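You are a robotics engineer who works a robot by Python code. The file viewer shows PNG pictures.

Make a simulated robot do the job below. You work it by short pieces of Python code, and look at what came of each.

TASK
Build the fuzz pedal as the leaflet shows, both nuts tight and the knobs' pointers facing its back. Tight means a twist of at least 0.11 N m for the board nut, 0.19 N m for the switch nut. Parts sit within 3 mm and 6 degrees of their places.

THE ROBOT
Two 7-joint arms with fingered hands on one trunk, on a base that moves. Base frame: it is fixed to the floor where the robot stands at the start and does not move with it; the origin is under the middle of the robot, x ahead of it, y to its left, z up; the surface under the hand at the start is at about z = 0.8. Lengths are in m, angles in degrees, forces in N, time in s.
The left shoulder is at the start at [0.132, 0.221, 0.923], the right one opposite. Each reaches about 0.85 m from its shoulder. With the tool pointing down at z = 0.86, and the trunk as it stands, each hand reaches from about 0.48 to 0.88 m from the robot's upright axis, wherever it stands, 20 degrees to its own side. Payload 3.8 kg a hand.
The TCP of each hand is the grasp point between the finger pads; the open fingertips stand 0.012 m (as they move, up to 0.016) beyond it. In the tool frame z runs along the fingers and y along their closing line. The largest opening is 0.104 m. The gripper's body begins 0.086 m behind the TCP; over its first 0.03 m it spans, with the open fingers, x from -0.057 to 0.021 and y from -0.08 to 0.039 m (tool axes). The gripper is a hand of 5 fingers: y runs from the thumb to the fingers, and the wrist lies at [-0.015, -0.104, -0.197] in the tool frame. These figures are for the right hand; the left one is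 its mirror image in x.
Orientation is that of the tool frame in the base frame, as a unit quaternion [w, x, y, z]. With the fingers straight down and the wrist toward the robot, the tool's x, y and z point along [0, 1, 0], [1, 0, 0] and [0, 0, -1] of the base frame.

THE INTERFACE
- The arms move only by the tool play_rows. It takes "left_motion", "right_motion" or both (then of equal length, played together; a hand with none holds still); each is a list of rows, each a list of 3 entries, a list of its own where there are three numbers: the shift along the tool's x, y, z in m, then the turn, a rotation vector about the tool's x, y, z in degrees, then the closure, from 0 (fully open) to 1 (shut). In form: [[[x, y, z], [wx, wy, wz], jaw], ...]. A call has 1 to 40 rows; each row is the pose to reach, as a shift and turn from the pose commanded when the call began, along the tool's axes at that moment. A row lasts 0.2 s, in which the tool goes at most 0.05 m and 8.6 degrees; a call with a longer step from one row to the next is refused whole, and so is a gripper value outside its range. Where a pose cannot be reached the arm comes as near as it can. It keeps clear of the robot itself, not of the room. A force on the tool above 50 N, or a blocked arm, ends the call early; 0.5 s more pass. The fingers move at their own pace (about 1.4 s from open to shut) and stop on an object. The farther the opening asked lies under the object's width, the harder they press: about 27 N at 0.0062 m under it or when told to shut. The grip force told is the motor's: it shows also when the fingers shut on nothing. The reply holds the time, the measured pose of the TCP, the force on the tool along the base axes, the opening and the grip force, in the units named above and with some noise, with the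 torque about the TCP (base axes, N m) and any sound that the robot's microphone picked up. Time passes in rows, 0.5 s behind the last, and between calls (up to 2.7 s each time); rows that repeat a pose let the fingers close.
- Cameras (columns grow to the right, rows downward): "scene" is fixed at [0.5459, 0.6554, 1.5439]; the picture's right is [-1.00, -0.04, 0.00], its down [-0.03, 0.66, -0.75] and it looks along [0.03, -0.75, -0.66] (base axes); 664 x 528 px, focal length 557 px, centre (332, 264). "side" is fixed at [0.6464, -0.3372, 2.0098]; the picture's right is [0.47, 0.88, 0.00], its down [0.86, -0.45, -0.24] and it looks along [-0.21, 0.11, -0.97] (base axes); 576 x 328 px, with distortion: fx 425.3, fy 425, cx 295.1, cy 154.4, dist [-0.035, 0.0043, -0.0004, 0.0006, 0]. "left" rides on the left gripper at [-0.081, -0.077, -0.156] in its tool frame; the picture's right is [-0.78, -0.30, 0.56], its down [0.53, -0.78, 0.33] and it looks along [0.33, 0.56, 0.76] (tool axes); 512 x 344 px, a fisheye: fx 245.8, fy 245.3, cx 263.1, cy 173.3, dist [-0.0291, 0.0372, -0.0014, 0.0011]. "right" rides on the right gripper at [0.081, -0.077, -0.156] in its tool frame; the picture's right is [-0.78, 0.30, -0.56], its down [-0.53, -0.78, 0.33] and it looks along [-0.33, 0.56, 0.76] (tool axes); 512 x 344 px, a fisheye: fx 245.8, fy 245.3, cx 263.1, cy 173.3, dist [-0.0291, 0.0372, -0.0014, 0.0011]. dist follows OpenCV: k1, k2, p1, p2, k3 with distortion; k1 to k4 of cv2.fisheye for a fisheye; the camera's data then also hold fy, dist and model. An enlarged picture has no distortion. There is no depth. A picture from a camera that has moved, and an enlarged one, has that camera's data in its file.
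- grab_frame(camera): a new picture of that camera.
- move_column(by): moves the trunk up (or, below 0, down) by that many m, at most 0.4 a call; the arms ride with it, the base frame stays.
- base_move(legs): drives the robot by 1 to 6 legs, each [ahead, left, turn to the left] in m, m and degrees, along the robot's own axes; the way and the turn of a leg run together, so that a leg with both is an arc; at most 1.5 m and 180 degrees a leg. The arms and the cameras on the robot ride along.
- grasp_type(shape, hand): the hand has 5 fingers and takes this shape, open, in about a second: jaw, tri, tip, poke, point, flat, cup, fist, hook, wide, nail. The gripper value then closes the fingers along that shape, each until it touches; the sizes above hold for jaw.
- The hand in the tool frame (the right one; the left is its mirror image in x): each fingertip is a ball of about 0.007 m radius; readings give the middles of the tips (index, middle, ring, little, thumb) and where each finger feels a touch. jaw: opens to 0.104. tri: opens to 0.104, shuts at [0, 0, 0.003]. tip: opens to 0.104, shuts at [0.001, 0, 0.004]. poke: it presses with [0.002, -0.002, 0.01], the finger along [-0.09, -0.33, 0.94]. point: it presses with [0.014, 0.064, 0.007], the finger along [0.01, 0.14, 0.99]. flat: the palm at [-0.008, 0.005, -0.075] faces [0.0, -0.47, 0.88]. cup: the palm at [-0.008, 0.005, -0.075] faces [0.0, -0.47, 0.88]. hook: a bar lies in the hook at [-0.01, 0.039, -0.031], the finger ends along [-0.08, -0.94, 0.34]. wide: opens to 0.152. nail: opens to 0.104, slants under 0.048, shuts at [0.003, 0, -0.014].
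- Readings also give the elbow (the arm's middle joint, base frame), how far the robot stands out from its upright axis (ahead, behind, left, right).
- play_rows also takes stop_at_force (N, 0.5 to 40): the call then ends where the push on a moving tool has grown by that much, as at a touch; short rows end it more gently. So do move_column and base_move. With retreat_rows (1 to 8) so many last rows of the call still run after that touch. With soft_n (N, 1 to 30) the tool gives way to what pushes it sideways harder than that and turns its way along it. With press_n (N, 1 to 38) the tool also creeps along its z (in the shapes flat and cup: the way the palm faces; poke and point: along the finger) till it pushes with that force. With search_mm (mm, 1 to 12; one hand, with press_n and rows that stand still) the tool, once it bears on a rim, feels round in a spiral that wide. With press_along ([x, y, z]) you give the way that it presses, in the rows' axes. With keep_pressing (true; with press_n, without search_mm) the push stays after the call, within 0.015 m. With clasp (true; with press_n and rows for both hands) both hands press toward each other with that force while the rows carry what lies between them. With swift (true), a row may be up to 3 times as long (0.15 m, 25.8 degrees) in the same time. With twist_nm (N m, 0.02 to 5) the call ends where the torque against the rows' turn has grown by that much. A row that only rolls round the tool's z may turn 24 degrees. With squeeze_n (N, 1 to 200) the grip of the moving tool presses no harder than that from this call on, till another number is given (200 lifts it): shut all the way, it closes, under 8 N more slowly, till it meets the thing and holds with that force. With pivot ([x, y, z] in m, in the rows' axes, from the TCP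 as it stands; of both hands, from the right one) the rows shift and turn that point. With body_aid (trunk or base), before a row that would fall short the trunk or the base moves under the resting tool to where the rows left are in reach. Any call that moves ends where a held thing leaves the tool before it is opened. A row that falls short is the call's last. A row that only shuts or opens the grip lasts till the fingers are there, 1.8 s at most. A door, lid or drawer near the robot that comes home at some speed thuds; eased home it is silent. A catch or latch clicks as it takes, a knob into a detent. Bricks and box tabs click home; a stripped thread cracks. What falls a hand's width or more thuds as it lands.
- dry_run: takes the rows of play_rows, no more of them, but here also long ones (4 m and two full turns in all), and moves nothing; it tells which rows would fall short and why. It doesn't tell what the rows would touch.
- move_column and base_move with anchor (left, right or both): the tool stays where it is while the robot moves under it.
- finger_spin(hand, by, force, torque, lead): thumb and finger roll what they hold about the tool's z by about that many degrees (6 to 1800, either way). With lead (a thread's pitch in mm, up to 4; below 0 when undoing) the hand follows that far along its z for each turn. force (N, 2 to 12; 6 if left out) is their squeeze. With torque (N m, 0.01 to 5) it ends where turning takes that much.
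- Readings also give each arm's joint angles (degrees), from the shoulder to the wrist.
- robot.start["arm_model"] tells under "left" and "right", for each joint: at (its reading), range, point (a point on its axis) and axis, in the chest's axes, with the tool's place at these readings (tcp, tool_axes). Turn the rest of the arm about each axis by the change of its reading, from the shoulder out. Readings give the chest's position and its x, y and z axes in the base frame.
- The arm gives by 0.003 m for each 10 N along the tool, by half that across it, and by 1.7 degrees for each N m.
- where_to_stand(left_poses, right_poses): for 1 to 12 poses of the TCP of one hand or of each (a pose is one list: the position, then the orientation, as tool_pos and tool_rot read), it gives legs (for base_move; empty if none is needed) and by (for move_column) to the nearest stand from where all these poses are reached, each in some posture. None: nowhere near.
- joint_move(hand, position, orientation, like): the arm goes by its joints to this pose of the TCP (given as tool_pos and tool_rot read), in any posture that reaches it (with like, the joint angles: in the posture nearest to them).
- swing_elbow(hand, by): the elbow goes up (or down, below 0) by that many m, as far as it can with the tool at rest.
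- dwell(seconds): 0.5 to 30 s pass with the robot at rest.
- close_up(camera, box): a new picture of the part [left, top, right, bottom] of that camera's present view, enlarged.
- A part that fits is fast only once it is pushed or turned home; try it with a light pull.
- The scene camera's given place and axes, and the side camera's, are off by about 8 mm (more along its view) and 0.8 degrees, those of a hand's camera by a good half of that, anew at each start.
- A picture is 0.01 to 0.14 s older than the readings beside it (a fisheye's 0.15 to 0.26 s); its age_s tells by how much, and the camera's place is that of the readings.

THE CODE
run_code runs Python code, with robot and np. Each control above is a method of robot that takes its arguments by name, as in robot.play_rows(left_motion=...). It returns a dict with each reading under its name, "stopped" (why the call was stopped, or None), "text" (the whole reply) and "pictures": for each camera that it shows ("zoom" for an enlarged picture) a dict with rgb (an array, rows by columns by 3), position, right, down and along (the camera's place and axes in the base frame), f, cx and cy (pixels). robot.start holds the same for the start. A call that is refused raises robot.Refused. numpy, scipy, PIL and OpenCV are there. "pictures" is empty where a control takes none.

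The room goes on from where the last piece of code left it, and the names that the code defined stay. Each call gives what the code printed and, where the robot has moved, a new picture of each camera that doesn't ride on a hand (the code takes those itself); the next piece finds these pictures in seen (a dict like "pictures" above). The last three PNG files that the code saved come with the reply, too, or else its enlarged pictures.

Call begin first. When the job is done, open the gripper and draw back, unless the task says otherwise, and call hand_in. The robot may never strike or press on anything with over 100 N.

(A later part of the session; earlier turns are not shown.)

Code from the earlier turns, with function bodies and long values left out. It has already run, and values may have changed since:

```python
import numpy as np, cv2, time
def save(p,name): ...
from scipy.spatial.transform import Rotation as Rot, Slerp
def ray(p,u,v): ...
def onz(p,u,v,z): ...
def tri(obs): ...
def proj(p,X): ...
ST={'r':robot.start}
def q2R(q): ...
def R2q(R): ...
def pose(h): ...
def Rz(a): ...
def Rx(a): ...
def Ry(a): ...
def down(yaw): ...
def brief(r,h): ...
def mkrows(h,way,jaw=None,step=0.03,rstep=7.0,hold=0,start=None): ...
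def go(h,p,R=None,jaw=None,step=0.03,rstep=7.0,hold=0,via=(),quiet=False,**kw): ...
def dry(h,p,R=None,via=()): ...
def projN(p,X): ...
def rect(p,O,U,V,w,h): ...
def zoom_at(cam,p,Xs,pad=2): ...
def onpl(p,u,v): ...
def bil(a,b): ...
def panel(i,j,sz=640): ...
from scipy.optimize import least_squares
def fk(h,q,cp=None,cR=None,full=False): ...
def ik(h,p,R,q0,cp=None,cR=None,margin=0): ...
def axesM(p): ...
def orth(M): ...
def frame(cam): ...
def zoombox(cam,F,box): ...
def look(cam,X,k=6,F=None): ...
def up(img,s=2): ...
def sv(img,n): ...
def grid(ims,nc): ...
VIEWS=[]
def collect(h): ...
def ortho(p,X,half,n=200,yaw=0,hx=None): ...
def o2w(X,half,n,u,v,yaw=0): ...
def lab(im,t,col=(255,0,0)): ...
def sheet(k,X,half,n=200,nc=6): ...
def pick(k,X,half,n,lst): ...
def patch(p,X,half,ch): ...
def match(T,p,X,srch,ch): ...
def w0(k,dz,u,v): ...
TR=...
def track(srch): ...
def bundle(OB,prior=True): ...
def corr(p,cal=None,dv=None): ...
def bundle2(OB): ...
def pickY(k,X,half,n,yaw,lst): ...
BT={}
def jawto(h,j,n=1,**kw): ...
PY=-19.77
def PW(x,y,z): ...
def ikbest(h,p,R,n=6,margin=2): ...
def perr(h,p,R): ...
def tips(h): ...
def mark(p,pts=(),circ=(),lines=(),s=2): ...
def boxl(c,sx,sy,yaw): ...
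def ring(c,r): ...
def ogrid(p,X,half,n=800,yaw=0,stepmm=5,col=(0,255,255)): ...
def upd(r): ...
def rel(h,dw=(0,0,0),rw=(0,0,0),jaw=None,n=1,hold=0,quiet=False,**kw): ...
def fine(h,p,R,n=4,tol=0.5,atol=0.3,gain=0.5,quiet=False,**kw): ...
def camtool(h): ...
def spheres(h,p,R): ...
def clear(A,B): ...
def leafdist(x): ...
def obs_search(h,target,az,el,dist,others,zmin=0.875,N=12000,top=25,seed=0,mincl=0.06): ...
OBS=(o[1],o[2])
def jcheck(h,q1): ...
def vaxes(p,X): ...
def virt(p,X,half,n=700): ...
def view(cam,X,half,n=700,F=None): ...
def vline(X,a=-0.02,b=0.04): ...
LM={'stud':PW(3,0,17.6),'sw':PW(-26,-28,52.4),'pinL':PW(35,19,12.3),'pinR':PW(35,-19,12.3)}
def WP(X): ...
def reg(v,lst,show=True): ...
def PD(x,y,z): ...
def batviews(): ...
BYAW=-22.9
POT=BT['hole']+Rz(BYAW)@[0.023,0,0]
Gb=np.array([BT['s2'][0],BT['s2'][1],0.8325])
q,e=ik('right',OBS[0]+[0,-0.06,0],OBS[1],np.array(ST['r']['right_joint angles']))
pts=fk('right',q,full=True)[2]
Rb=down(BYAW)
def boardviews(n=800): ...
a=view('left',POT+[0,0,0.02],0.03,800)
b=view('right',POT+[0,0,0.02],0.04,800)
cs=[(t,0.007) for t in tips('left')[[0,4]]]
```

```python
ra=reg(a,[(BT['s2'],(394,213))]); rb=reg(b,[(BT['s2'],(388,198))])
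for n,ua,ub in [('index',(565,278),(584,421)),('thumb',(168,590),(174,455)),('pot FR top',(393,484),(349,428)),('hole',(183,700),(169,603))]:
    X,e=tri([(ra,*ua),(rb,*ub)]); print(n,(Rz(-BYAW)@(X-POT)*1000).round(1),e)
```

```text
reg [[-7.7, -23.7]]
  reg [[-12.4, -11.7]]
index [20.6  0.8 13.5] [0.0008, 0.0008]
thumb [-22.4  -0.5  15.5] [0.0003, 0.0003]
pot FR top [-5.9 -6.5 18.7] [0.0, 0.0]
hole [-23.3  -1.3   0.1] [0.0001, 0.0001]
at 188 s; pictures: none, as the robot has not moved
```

```python
r=jawto('left',1.0,4,squeeze_n=12); brief(r,'left'); print(r['left_fingertips'],r.get('left_touch'))
GR=pose('left')
a0=view('left',POT+[0,0,0.015],0.06,800)
r=rel('left',[0,0,0.03],n=6,hold=2)
a=view('left',POT+[0,0,0.045],0.06,800); b=view('right',POT+[0,0,0.045],0.06,800)
sv(np.hstack([a0['rgb'],a['rgb'],b['rgb']]),'a.png')
```

```text
t=189.8 left p=[ 0.7513 -0.0164  0.8328] yaw=-23.1 z_ax=[ 0.001  0.003 -1.   ] F=[-0.6, -0.7, 0.4] T=[-0.02, -0.02, 0.01] open=0.0072 grip=11.8 stopped=None
[[-0.0015, 0.0093, 0.0042], [0.009, -0.0033, -0.0582], [0.0253, -0.0073, -0.064], [0.0353, -0.0071, -0.0687], [0.0007, -0.0132, 0.003]] [[-0.0009, 0.0054, 0.0048], None, None, None, [0.0, -0.0081, 0.0036]]
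t=191.8 left p=[ 0.7526 -0.016   0.8645] yaw=-23.1 z_ax=[ 0.001  0.003 -1.   ] F=[-0.2, 0.7, 0.0] T=[0.03, -0.02, 0.0] open=0.0072 grip=12.2 stopped=None
at 192 s; pictures: scene, side
```

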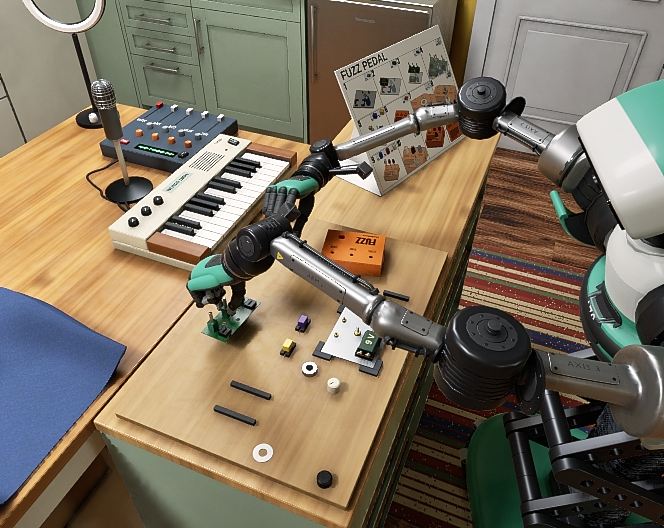

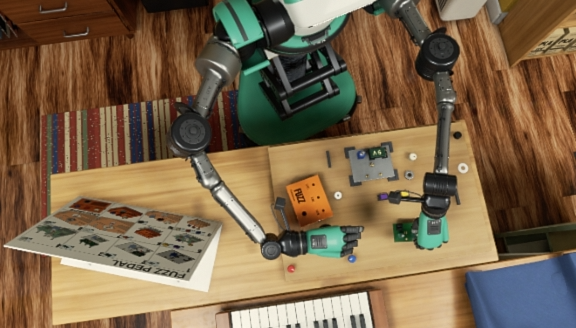

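```python
sv(np.hstack([a['rgb'],b['rgb']]),'a.png'); sv(a0['rgb'],'b.png')
```

```text
at 192 s; pictures: a.png, b.png
```

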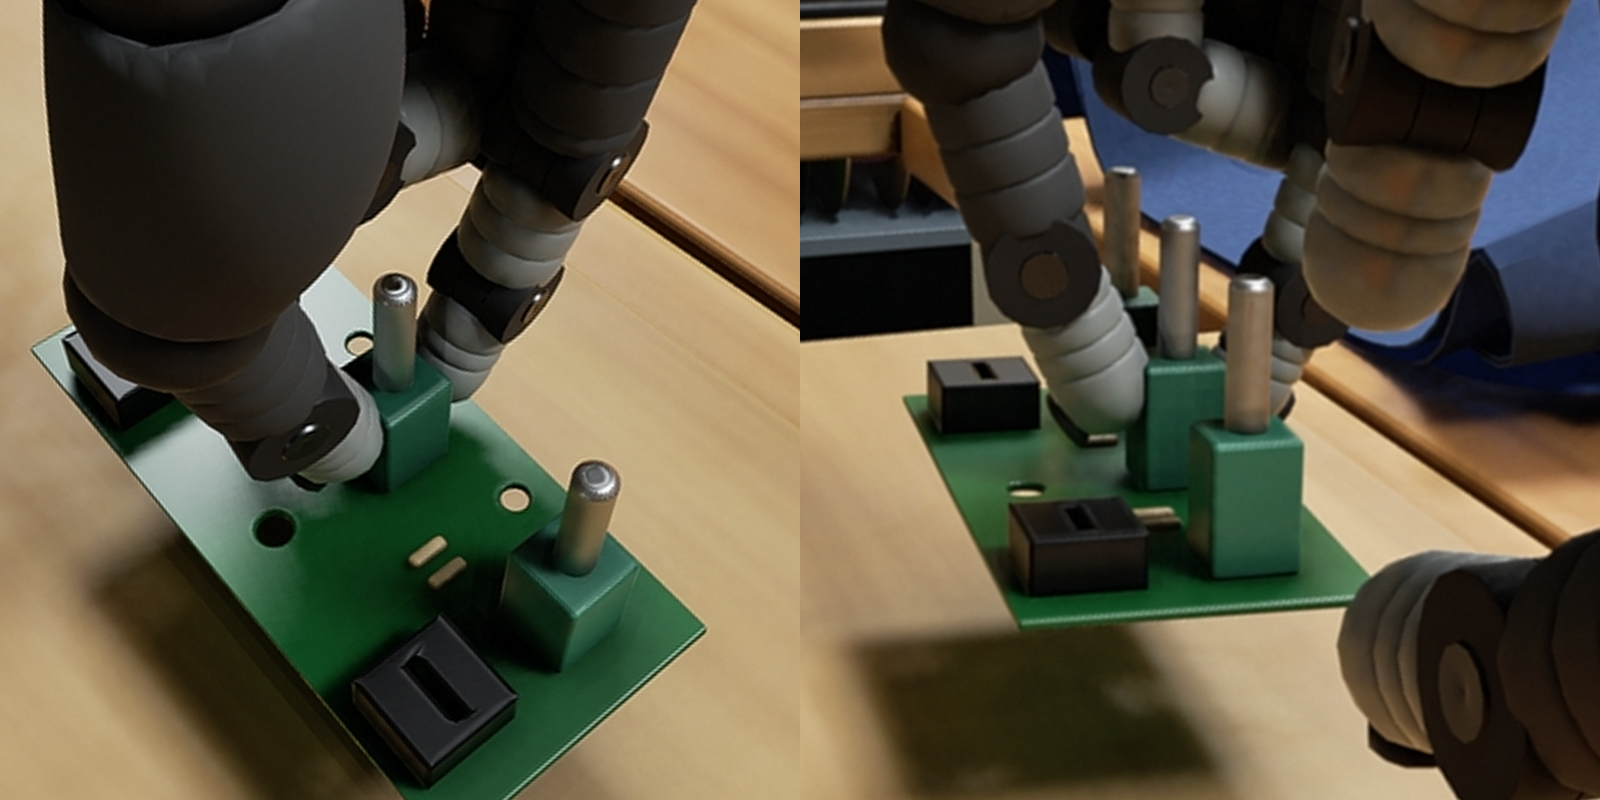

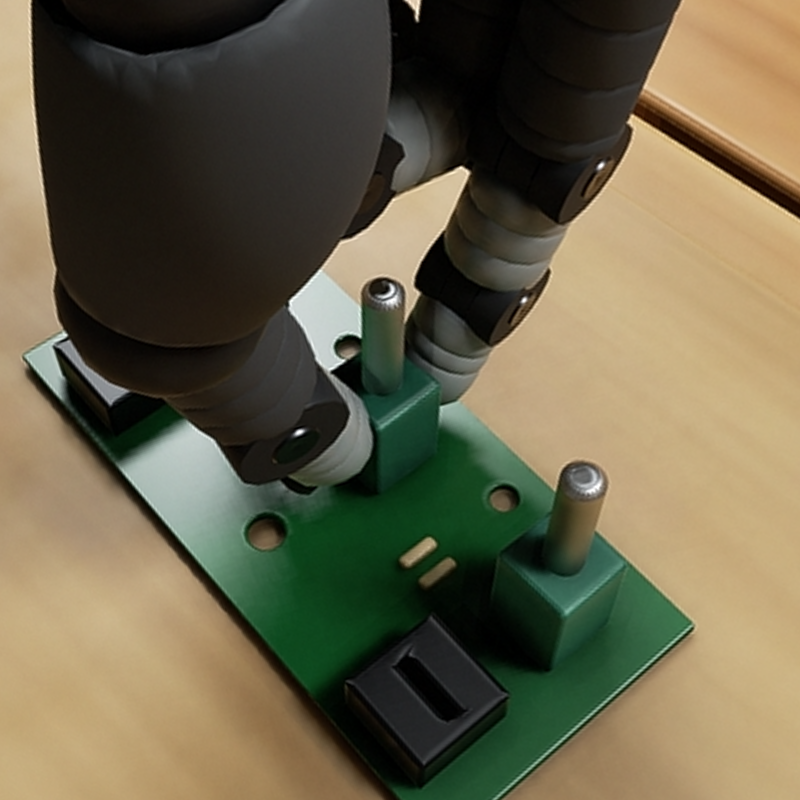

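```python
Rp=down(PY+1.0); T=PW(26+2.0,0,6.6+19.4+19)
go('left',T+[0,0,0.0],Rp,via=[([0.74,-0.016,0.89],None),(T+PD(25,0,25),Rp),(T+[0,0,0.01],Rp)],step=0.02,hold=1); 
go('right',*OBS,step=0.02,hold=1)
fine('left',T,Rp)
def bviews():
    a=view('left',PW(12,-10,22),0.055,800); b=view('right',PW(10,0,25),0.055,800)
    sv(np.hstack([a['rgb'],b['rgb']]),'a.png'); return a,b
a,b=bviews()
```

```text
t=195.0 left p=[ 0.5458 -0.0186  0.8616] yaw=-19.0 z_ax=[ 0.001 -0.004 -1.   ] F=[0.6, -0.2, -1.2] T=[0.0, 0.02, 0.01] open=0.0073 grip=12.2 stopped=None
t=196.1 right p=[ 0.6591 -0.1099  0.906 ] yaw=54.9 z_ax=[ 0.162  0.747 -0.645] F=[0.4, -0.2, 0.4] T=[-0.02, 0.02, -0.03] open=0.021 grip=0.1 stopped=None
  fine 3 err [-0.9  0.7 -1.6] 0.38
at 198 s; pictures: scene, side, a.png
```

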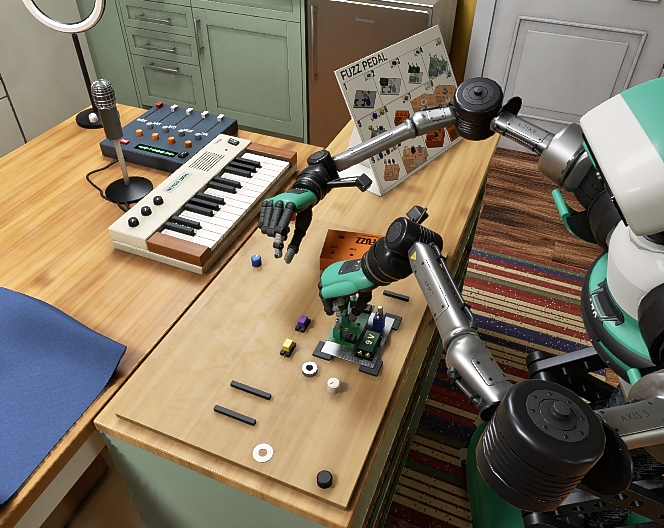

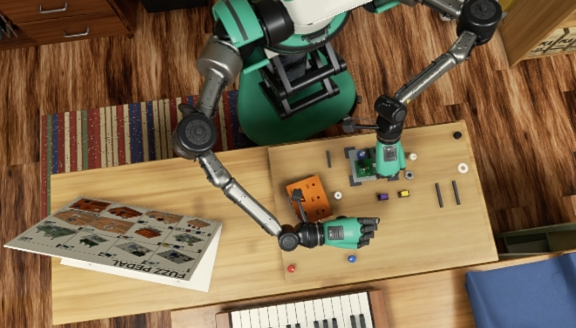

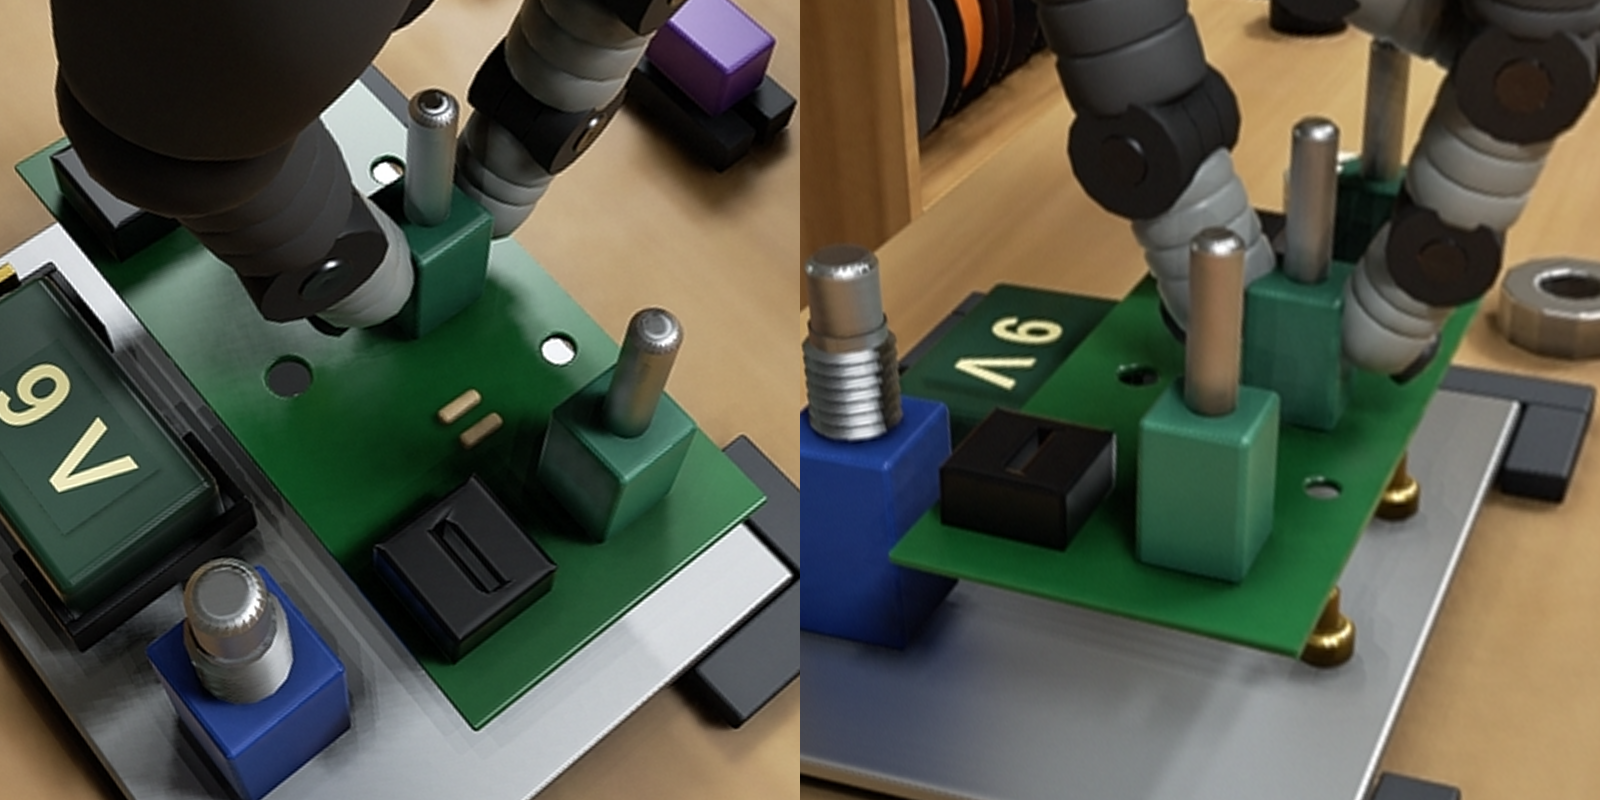

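```python
LM['sw']=PW(-26,-28,53.1); LM['cBR']=PW(46.6,-59.6,0); LM['cBL']=PW(46.6,59.6,0); LM['hBR']=PW(-9.6,-4.3,8.3)
BM={'FL':(-11,52.8,0),'FR':(-11,-52.8,0),'BR':(38.8,-52.8,0),'BL':(38.8,52.8,0),'hole':(0,0,0),'hL':(32,19,0),'hR':(32,-19,0),'s1':(23,38,40.2),'s2':(23,0,40.2),'s3':(23,-38,40.2),'slotR':(0,-37,8.5),'slotL':(0,37,8.5)}
def fitrigid(M,obs,x0):
    def res(x):
        Rm=Rot.from_rotvec(np.radians(x[3:])).as_matrix()
        return np.ravel([proj(v,PW(*(x[:3]+Rm@np.array(M[k],float))))-np.array(uv) for v,l in obs for k,uv in l])
    s=least_squares(res,np.array(x0,float),loss='soft_l1',f_scale=3); print('pose',s.x.round(2),'res',s.fun.round(0).reshape(-1,2).tolist()); return s.x
ra=reg(a,[('sw',(226,591)),('cBR',(793,573)),('hBR',(256,515))]); rb=reg(b,[('sw',(41,256)),('cBL',(720,402))])
x=fitrigid(BM,[(ra,[('FL',(16,166)),('FR',(476,728)),('BR',(767,497)),('hole',(289,375)),('hL',(387,169)),('hR',(559,349)),('s2',(434,101)),('s3',(657,324)),('slotR',(473,553))]),
 (rb,[('FR',(91,554)),('BR',(500,650)),('hole',(337,375)),('hR',(523,486)),('s2',(515,123)),('s3',(417,234)),('slotR',(232,452))])],[3,0,25,0,0,0])
print(WP(pose('left')[0]))
```

```text
reg [[-2.0, 6.7], [-4.9, 1.2], [-0.8, 15.8]]
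  reg [[-9.1, 1.2], [-8.1, -4.8]]
pose [ 2.13  0.99 26.63 -0.03  1.53 -0.36] res [[-3.0, 0.0], [1.0, 1.0], [2.0, -0.0], [0.0, 1.0], [1.0, 0.0], [0.0, -2.0], [-0.0, 1.0], [1.0, 1.0], [-5.0, 0.0], [0.0, 0.0], [-1.0, -3.0], [3.0, 0.0], [1.0, 0.0], [0.0, 1.0], [1.0, 3.0], [-1.0, -6.0]]
[26.9429  0.3462 43.413 ]
at 198 s; pictures: none, as the robot has not moved
```

```python
def reg(v,lst,show=True):
    Xs=[LM[k] if isinstance(k,str) else k for k,uv in lst]; U=np.array([uv for k,uv in lst],float)
    s0=v['f']/np.linalg.norm(Xs[0]-v['position'])
    def mk(x):
        q=dict(v); M=Rot.from_rotvec(x[:3]).as_matrix()@axesM(v); q['right'],q['down'],q['along']=M.T; q['position']=v['position']+x[3:]; return q
    def res(x):
        return np.r_[((projN(mk(x),np.array(Xs))-U)/s0/0.00025).ravel(),x[:3]/0.003,x[3:]/0.001]
    s=least_squares(res,np.zeros(6),x_scale=0.001); q=mk(s.x)
    if show: print('  reg',(U-projN(q,np.array(Xs))).round(1).tolist(),(s.x*1000).round(1))
    return q
p,R=pose('left'); T=p+PD(0.9,-1.0,-6); Rn=Rz(PY)@Ry(-0.8)@Rz(0.3)@Rz(-PY)@R
rel('left',T-p,np.degrees(Rot.from_matrix(Rn@R.T).as_rotvec()),n=3,hold=1,stop_at_force=3); fine('left',T,Rn,tol=0.5)
a,b=bviews()
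```

```text
t=199.4 left p=[ 0.547  -0.0177  0.8565] yaw=-18.4 z_ax=[ 0.012 -0.006 -1.   ] F=[0.2, -0.1, 0.2] T=[0.0, 0.01, -0.02] open=0.0073 grip=12.1 stopped=None
  fine 3 err [-0.1  0.1 -0.4] 0.05
at 202 s; pictures: scene, side, a.png
```

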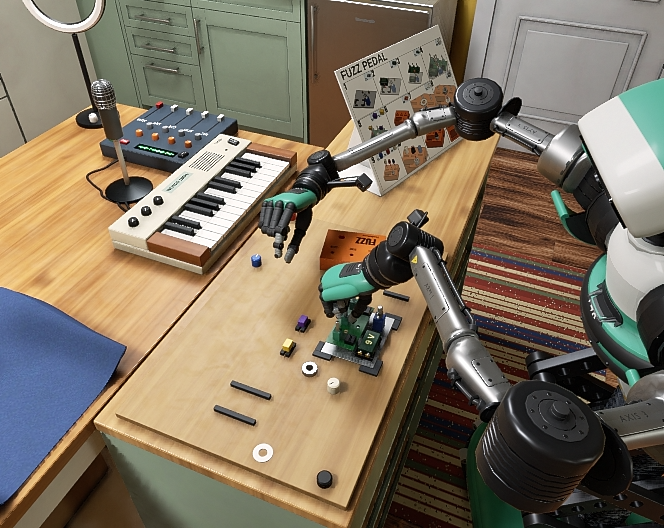

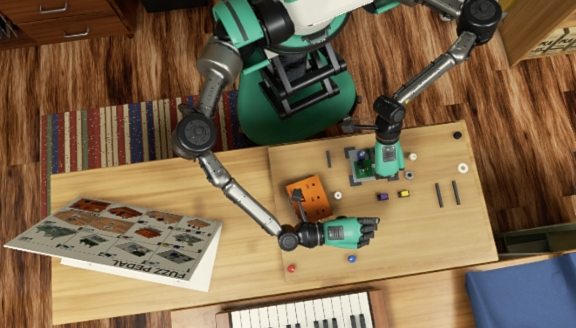

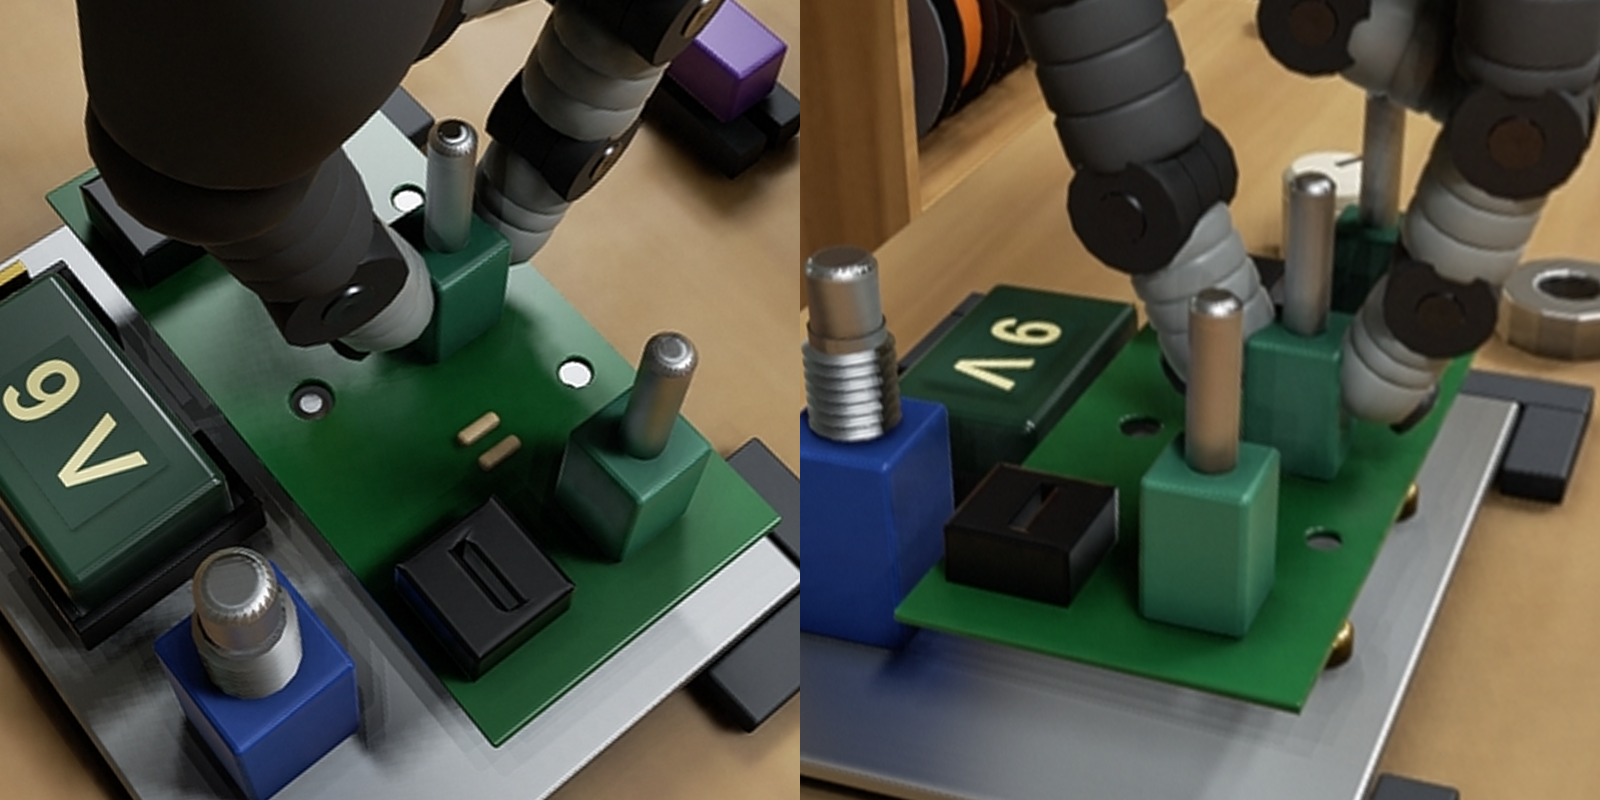

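```python
ra=reg(a,[('stud',(311,403)),('sw',(235,580)),('hBR',(264,513))]); rb=reg(b,[('sw',(41,258)),('cBL',(719,403))])
x=fitrigid(BM,[(ra,[('FL',(46,194)),('FR',(496,747)),('BR',(781,518)),('hole',(312,400)),('hL',(408,198)),('hR',(575,372)),('s2',(453,130)),('s3',(673,349))]),
 (rb,[('FR',(94,611)),('BR',(500,705)),('hole',(341,426)),('hR',(523,536)),('s2',(512,178)),('s3',(415,294))])],[3,0,25,0,0,0])
print(WP(pose('left')[0]))
```

```text
reg [[-1.8, -3.5], [1.4, -2.5], [0.4, 6.9]] [ 2.6 -2.9 -1.3 -0.5  0.9  0.2]
  reg [[0.1, 1.8], [-0.6, -2.1]] [-1.5  1.7 -3.2  0.7 -0.3  0.5]
pose [ 2.84 -0.44 20.26 -0.13  1.11 -0.32] res [[-0.0, 3.0], [-1.0, -2.0], [-0.0, 1.0], [1.0, 0.0], [1.0, 2.0], [0.0, 0.0], [1.0, 5.0], [-1.0, 2.0], [2.0, -1.0], [0.0, -4.0], [0.0, -3.0], [2.0, -1.0], [1.0, -2.0], [1.0, 2.0]]
[27.6914 -0.5537 37.013 ]
at 202 s; pictures: none, as the robot has not moved
```

```python
r=rel('left',PD(0.1,0.3,-11),n=10,stop_at_force=3,hold=1); print(WP(pose('left')[0]))
a,b=bviews()
```

```text
t=203.9 left p=[ 0.5464 -0.0175  0.8451] yaw=-18.7 z_ax=[ 0.008 -0.004 -1.   ] F=[0.6, 0.6, -0.6] T=[-0.03, 0.0, -0.04] open=0.0073 grip=11.6 stopped=None
[27.6649 -0.7757 27.513 ]
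at 204 s; pictures: scene, side, a.png
```

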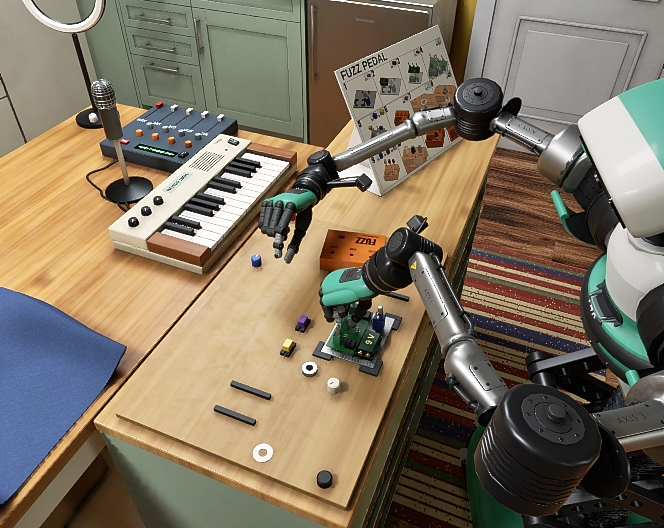

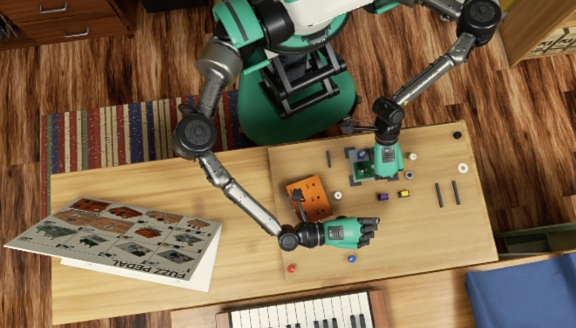

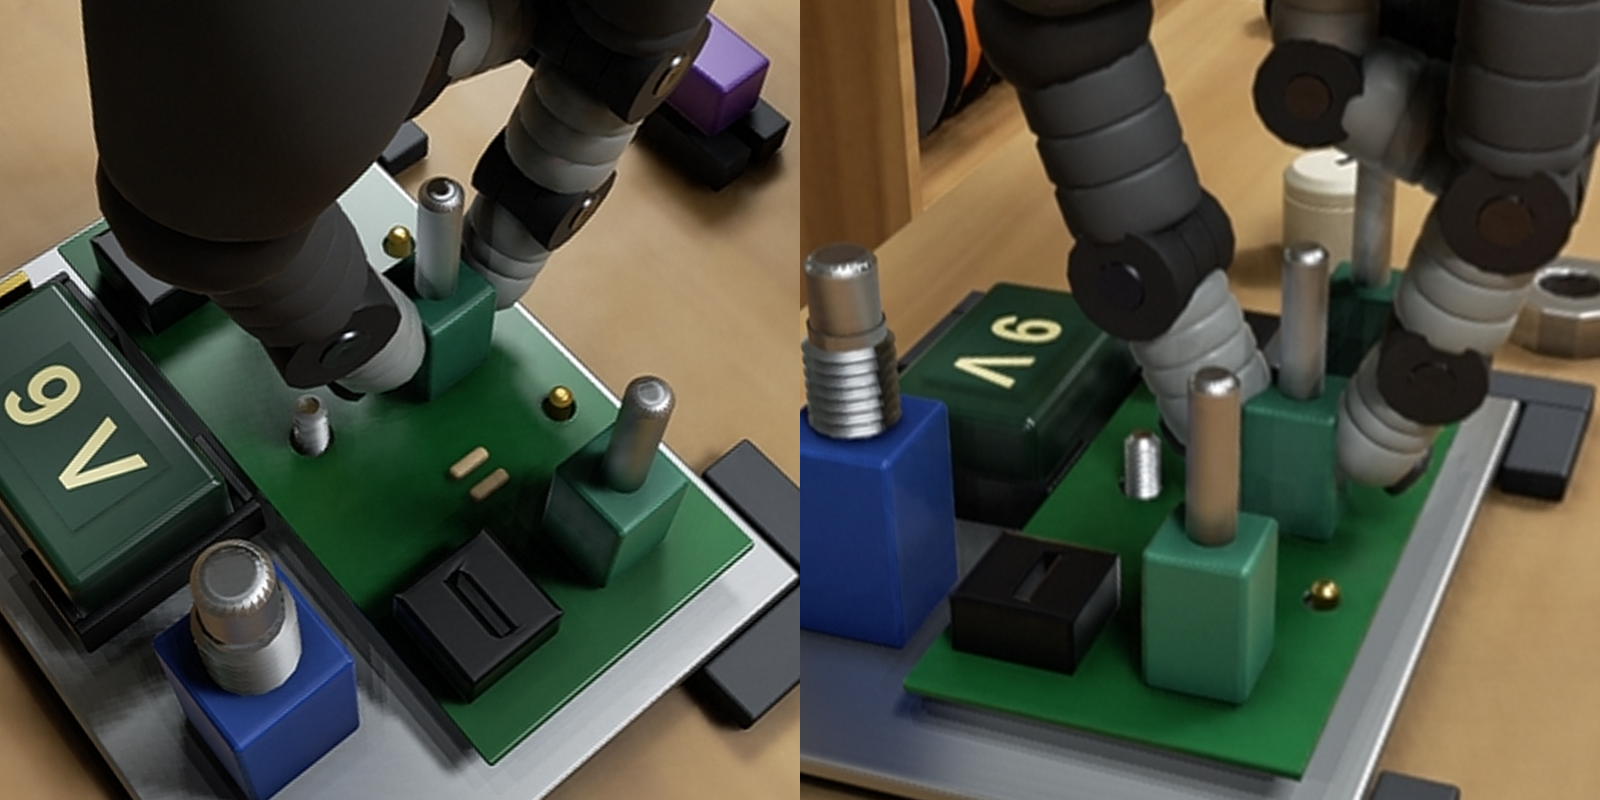

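```python
r=rel('left',PD(0.2,0.0,-3.0),n=4,stop_at_force=3,hold=1); print(WP(pose('left')[0]))
r=jawto('left',0.82,2); brief(r,'left'); print(r['left_fingertips'],r.get('left_touch'))
r=rel('left',[0,0,0.012],n=4,stop_at_force=4)
r=rel('left',[0,0,0.05],n=6,hold=1)
a,b=bviews()
```

```text
extra: {'stopped in row 5 (left hand)': "the force on the tool changed by as much as was asked; the commanded pose now lies on the row's line, as far along as the tool got"}
t=205.5 left p=[ 0.547  -0.0178  0.8431] yaw=-18.7 z_ax=[ 0.008 -0.004 -1.   ] F=[0.6, 0.9, -0.9] T=[0.0, -0.03, -0.02] open=0.0075 grip=12.7 stopped=stopped in row 5 (left hand): the force on the tool changed by as much as was asked; the commanded pose now lies on the row's line, as far along as the tool got
[28.3311 -0.8551 25.513 ]
t=207.2 left p=[ 0.5467 -0.0179  0.8431] yaw=-18.7 z_ax=[ 0.006 -0.005 -1.   ] F=[-0.8, -0.6, 0.4] T=[-0.01, 0.01, -0.02] open=0.0217 grip=0.0 stopped=None
[[0.0002, 0.0178, 0.003], [0.01, -0.0028, -0.0534], [0.0246, -0.0064, -0.0605], [0.0372, -0.0053, -0.0667], [-0.0001, -0.0167, 0.0032]] [None, None, None, None, [0.0, -0.0225, 0.008]]
t=208.5 left p=[ 0.545  -0.0176  0.8535] yaw=-18.8 z_ax=[ 0.006 -0.005 -1.   ] F=[-0.1, 0.0, -0.2] T=[-0.01, -0.02, 0.01] open=0.0207 grip=0.0 stopped=None
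t=210.6 left p=[ 0.5454 -0.0167  0.9049] yaw=-18.6 z_ax=[ 0.006 -0.008 -1.   ] F=[-0.4, -0.7, -0.3] T=[0.0, 0.01, 0.03] open=0.0205 grip=0.1 stopped=None
at 211 s; pictures: scene, side, a.png
```

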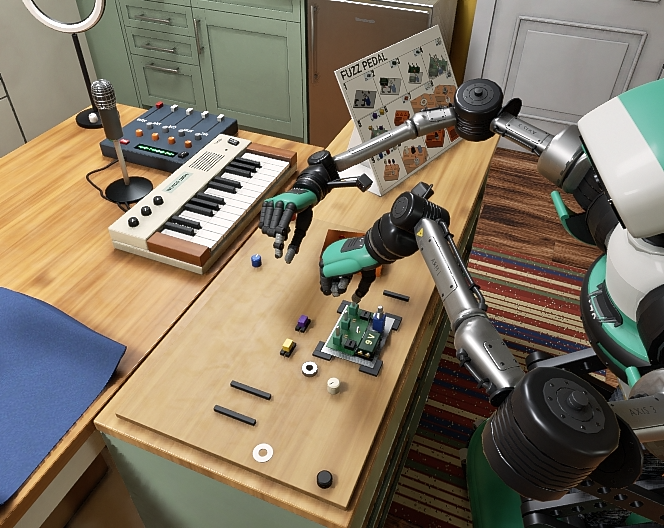

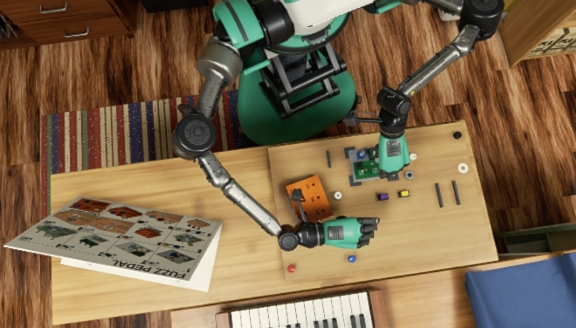

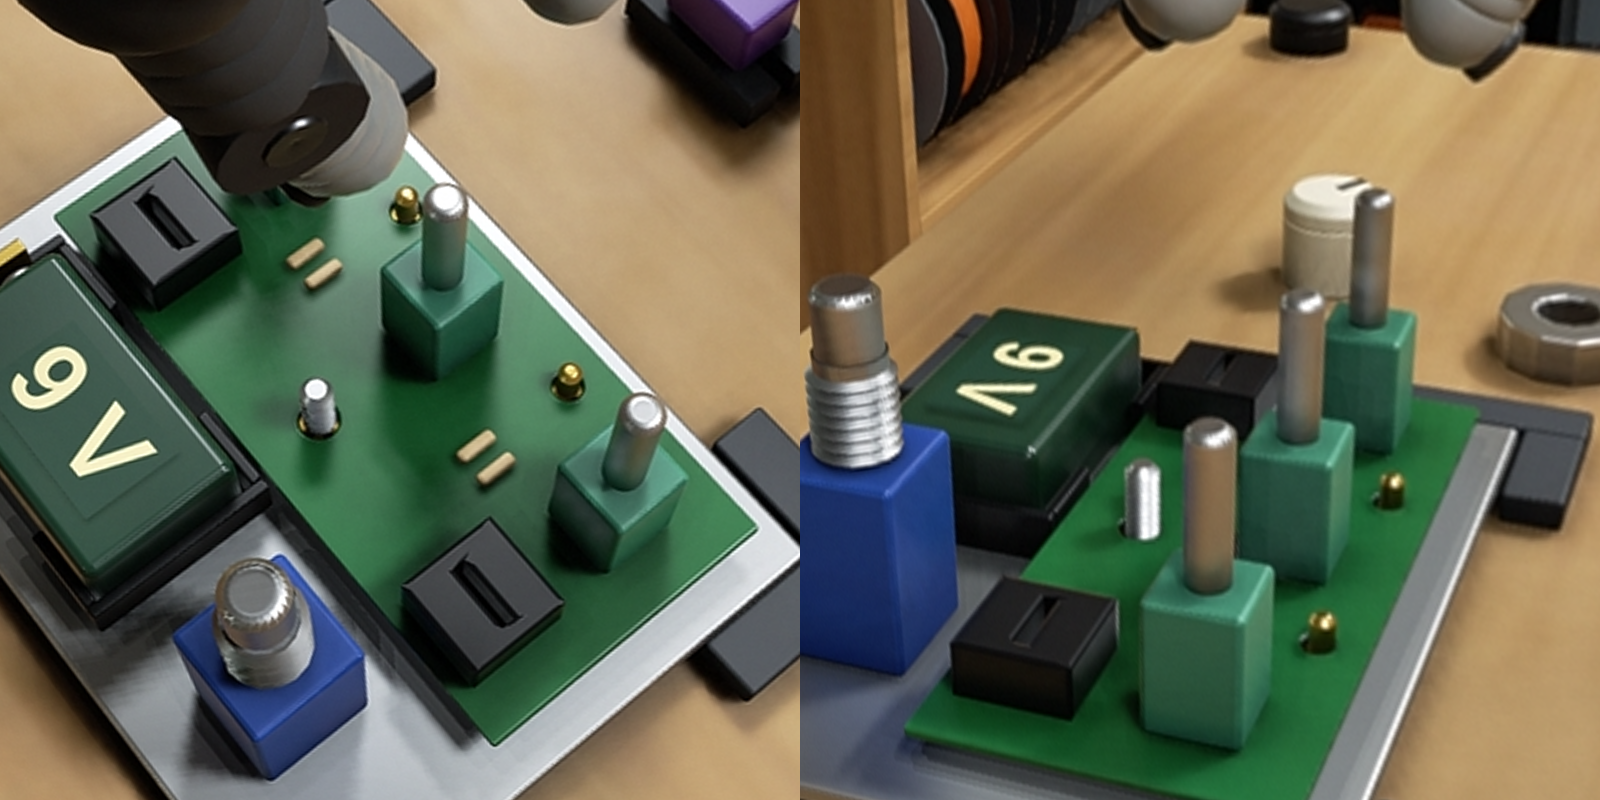

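```python
PARK_R=(OBS[0]+[0.03,-0.04,0.12],OBS[1])
go('right',*PARK_R,step=0.02,hold=2)
go('left',[0.56,-0.05,0.93],down(0),step=0.02,hold=3)
NB=TR['bnut'][1].copy(); print(NB)
F=frame('left'); sv(up(F['rgb']),'a.png')
z=look('left',NB,6,F); sv(ogrid(z,NB,0.04,800,0),'b.png')
```

```text
t=212.4 right p=[ 0.6887 -0.1493  1.0277] yaw=55.1 z_ax=[ 0.161  0.747 -0.645] F=[-0.4, -0.2, 0.1] T=[0.01, 0.01, 0.0] open=0.021 grip=0.2 stopped=None
t=213.9 left p=[ 0.5606 -0.0517  0.9315] yaw=-0.1 z_ax=[-0.001 -0.001 -1.   ] F=[0.6, 0.2, 0.0] T=[0.05, -0.01, 0.01] open=0.0205 grip=0.1 stopped=None
[ 0.5602 -0.1314  0.8255]
at 214 s; pictures: scene, side, a.png, b.png
```

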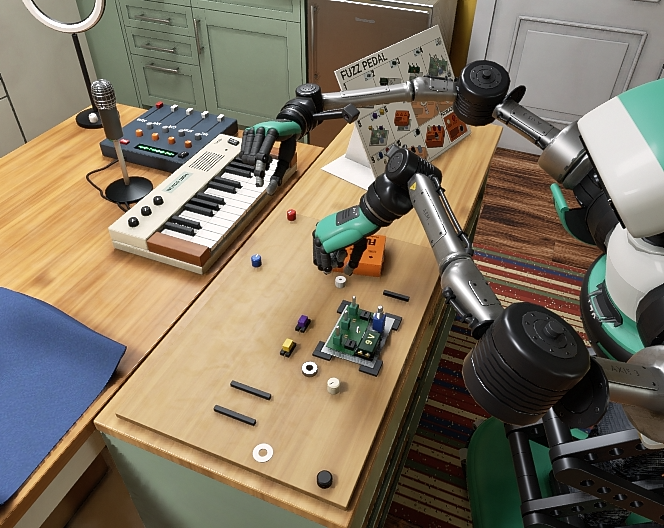

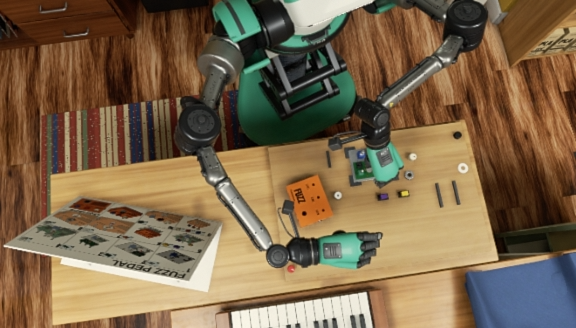

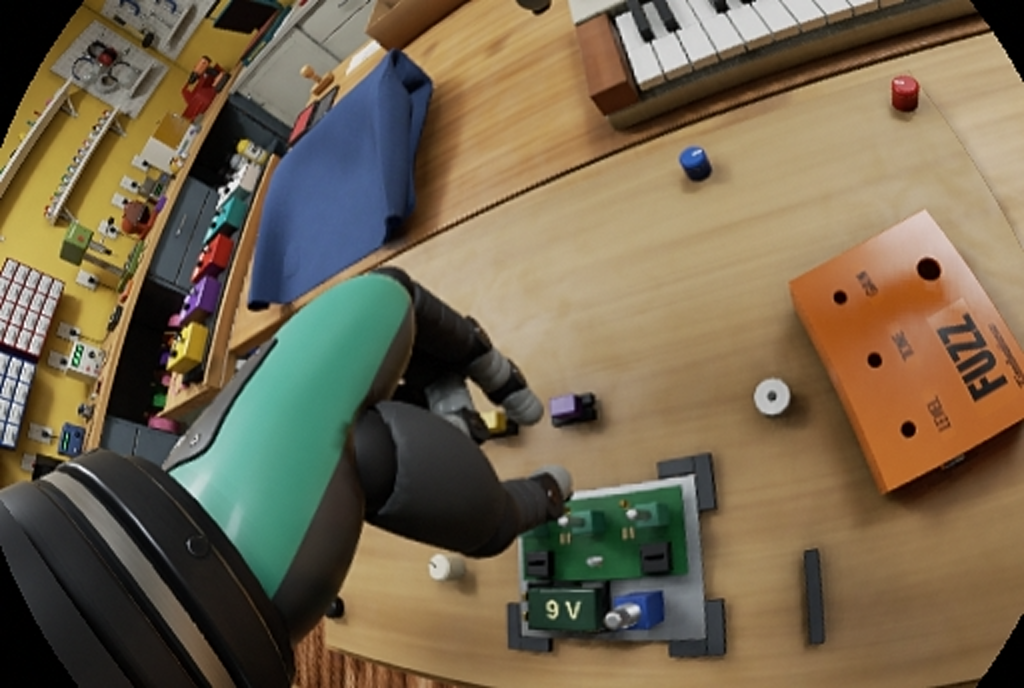

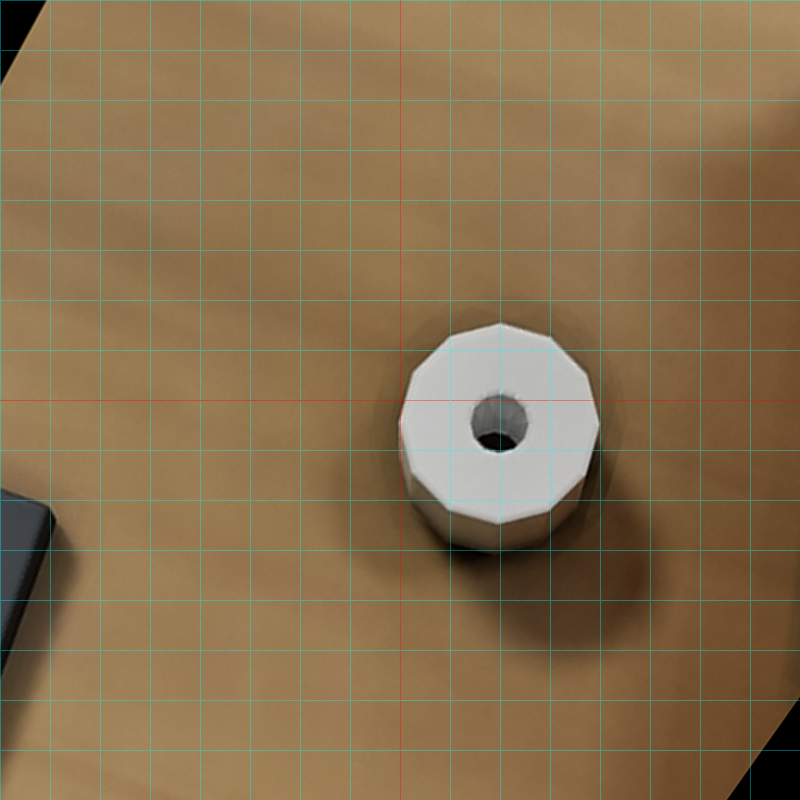

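```python
NB=o2w(NB,0.04,800,499,423); print(NB)
Rn=down(-15); Gn=np.array([NB[0],NB[1],0.8248])
print(round(clear(spheres('right',*pose('right')),spheres('left',Gn+[0,0,0.05],Rn)),3),dry('left',Gn,Rn,via=[(Gn+[0,0,0.08],Rn)]).split('\n')[0])
go('left',Gn+[0,0,0.03],Rn,jaw=0.68,via=[(Gn+[0,0,0.09],Rn)],step=0.02,hold=1); fine('left',Gn+[0,0,0.03],Rn,n=2)
def settle(t=0.6): return upd(robot.dwell(seconds=t))
settle()
F=frame('left'); z=look('left',NB,6,F); sv(ogrid(z,NB,0.04,800,-15),'a.png'); print(WP(pose('left')[0]),pose('left')[0])
```

```text
[ 0.5579 -0.1414  0.8255]
0.058 every row is in reach
t=215.8 left p=[ 0.5579 -0.1408  0.8539] yaw=-15.1 z_ax=[-0.001  0.004 -1.   ] F=[0.1, -0.1, 0.3] T=[0.0, -0.02, 0.0] open=0.0343 grip=0.1 stopped=None
  fine 1 err [ 0.4 -1.7 -0.2] 0.17
[  81.603 -115.068   36.913] [ 0.5585 -0.1433  0.8545]
at 218 s; pictures: scene, side, a.png
```

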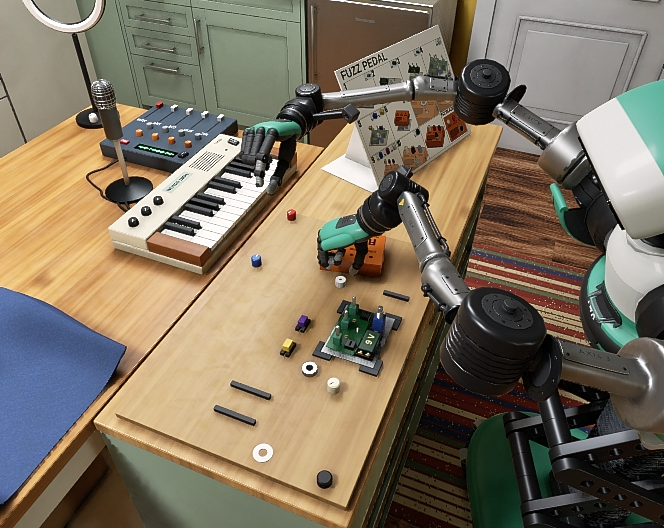

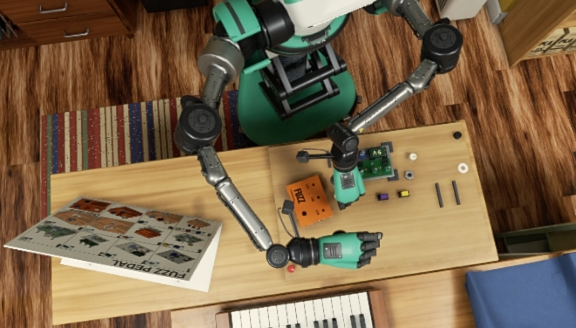

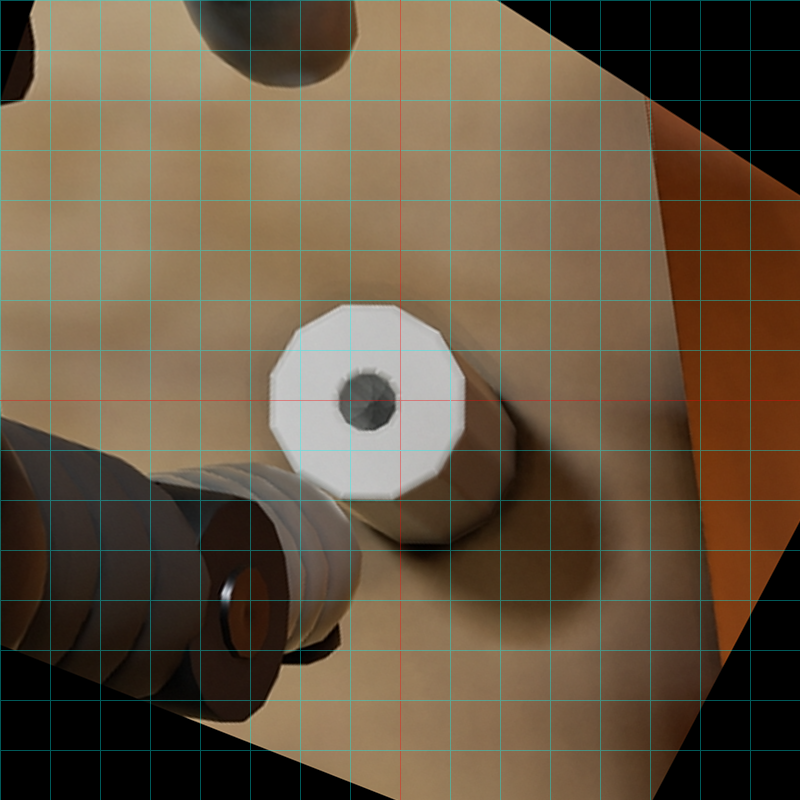

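```python
def disc(p,X,half,thr=None,n=400,ch=2):
    im=ortho(p,X,half,n)[...,ch]; t,m=cv2.threshold(cv2.GaussianBlur(im,(3,3),0),thr or 0,255,cv2.THRESH_BINARY+(0 if thr else cv2.THRESH_OTSU))
    cs,_=cv2.findContours(m,cv2.RETR_EXTERNAL,cv2.CHAIN_APPROX_NONE); c=max(cs,key=cv2.contourArea); M=cv2.moments(c)
    return o2w(X,half,n,M['m10']/M['m00'],M['m01']/M['m00']),2*np.sqrt(M['m00']/np.pi)*2*half/n
obs=[]
for i in (1,5,6,7,8,10,15):
    p=corr(VIEWS[i]['z']['bnut']); X,d=disc(p,NB,0.018,thr=175); print(i,X,round(d,4)); 
    if 0.018<d<0.0205: obs.append((p,*proj(p,X)))
print(tri(obs))
NB2,d=disc(z,NB,0.018,thr=140); print(NB2,d)
```

```text
1 [ 0.5576 -0.1388  0.8255] 0.0194
5 [ 0.5574 -0.1387  0.8255] 0.0193
6 [ 0.5573 -0.1387  0.8255] 0.0192
7 [ 0.5575 -0.1389  0.8255] 0.0195
8 [ 0.5575 -0.1386  0.8255] 0.0194
10 [ 0.5574 -0.1386  0.8255] 0.0195
15 [ 0.5574 -0.1387  0.8255] 0.0193
(array([ 0.5574, -0.1387,  0.8256]), [0.0001, 0.0001, 0.0001, 0.0001, 0.0, 0.0001, 0.0])
[ 0.5586 -0.1381  0.8255] 0.019440255518539
at 218 s; pictures: none, as the robot has not moved
```

```python
Gn=np.array([0.5583,-0.1383,0.8248])+Rz(-15)@[0.0012,0,0]
p,R=pose('left')
rel('left',Gn+[0,0,0.012]-p,n=4,hold=1,stop_at_force=3); fine('left',Gn+[0,0,0.012],Rn,n=2)
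rel('left',[0,0,-0.012],n=4,hold=1,stop_at_force=3); fine('left',Gn,Rn,n=4); settle()
F=frame('left'); z=look('left',NB,6,F); X,d=disc(z,[0.558,-0.138,0.8256],0.016,thr=140); p,R=pose('left'); print('nut top in tool',(R.T@(X-p)*1000).round(1),d, ST['r']['left_fingertips'])
sv(ogrid(z,[0.558,-0.138,0.8256],0.04,800,-15),'a.png')
```

```text
t=219.3 left p=[ 0.5594 -0.138   0.8362] yaw=-15.0 z_ax=[-0.    -0.003 -1.   ] F=[0.1, 0.1, -0.7] T=[0.0, 0.0, 0.0] open=0.0343 grip=0.1 stopped=None
  fine 1 err [1.2 1.6 1.2] 0.17
t=221.8 left p=[ 0.5605 -0.1412  0.8242] yaw=-15.0 z_ax=[-0.    -0.003 -1.   ] F=[-0.4, 0.7, 0.8] T=[0.01, -0.02, 0.02] open=0.0343 grip=0.1 stopped=None
  fine 3 err [-0.1 -0.5  0.3] 0.33
Traceback (most recent call last):
  File "code62", line 6, in <module>
    F=frame('left'); z=look('left',NB,6,F); X,d=disc(z,[0.558,-0.138,0.8256],0.016,thr=140); p,R=pose('left'); print('nut top in tool',(R.T@(X-p)*1000).round(1),d, ST['r']['left_fingertips'])
                                                ~~~~^^^^^^^^^^^^^^^^^^^^^^^^^^^^^^^^^^^^^^^
  File "code61", line 4, in disc
    cs,_=cv2.findContours(m,cv2.RETR_EXTERNAL,cv2.CHAIN_APPROX_NONE); c=max(cs,key=cv2.contourArea); M=cv2.moments(c)
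                                                                        ~~~^^^^^^^^^^^^^^^^^^^^^^^^
ValueError: max() iterable argument is empty
at 225 s; pictures: scene, side, 522_zoom.png
```

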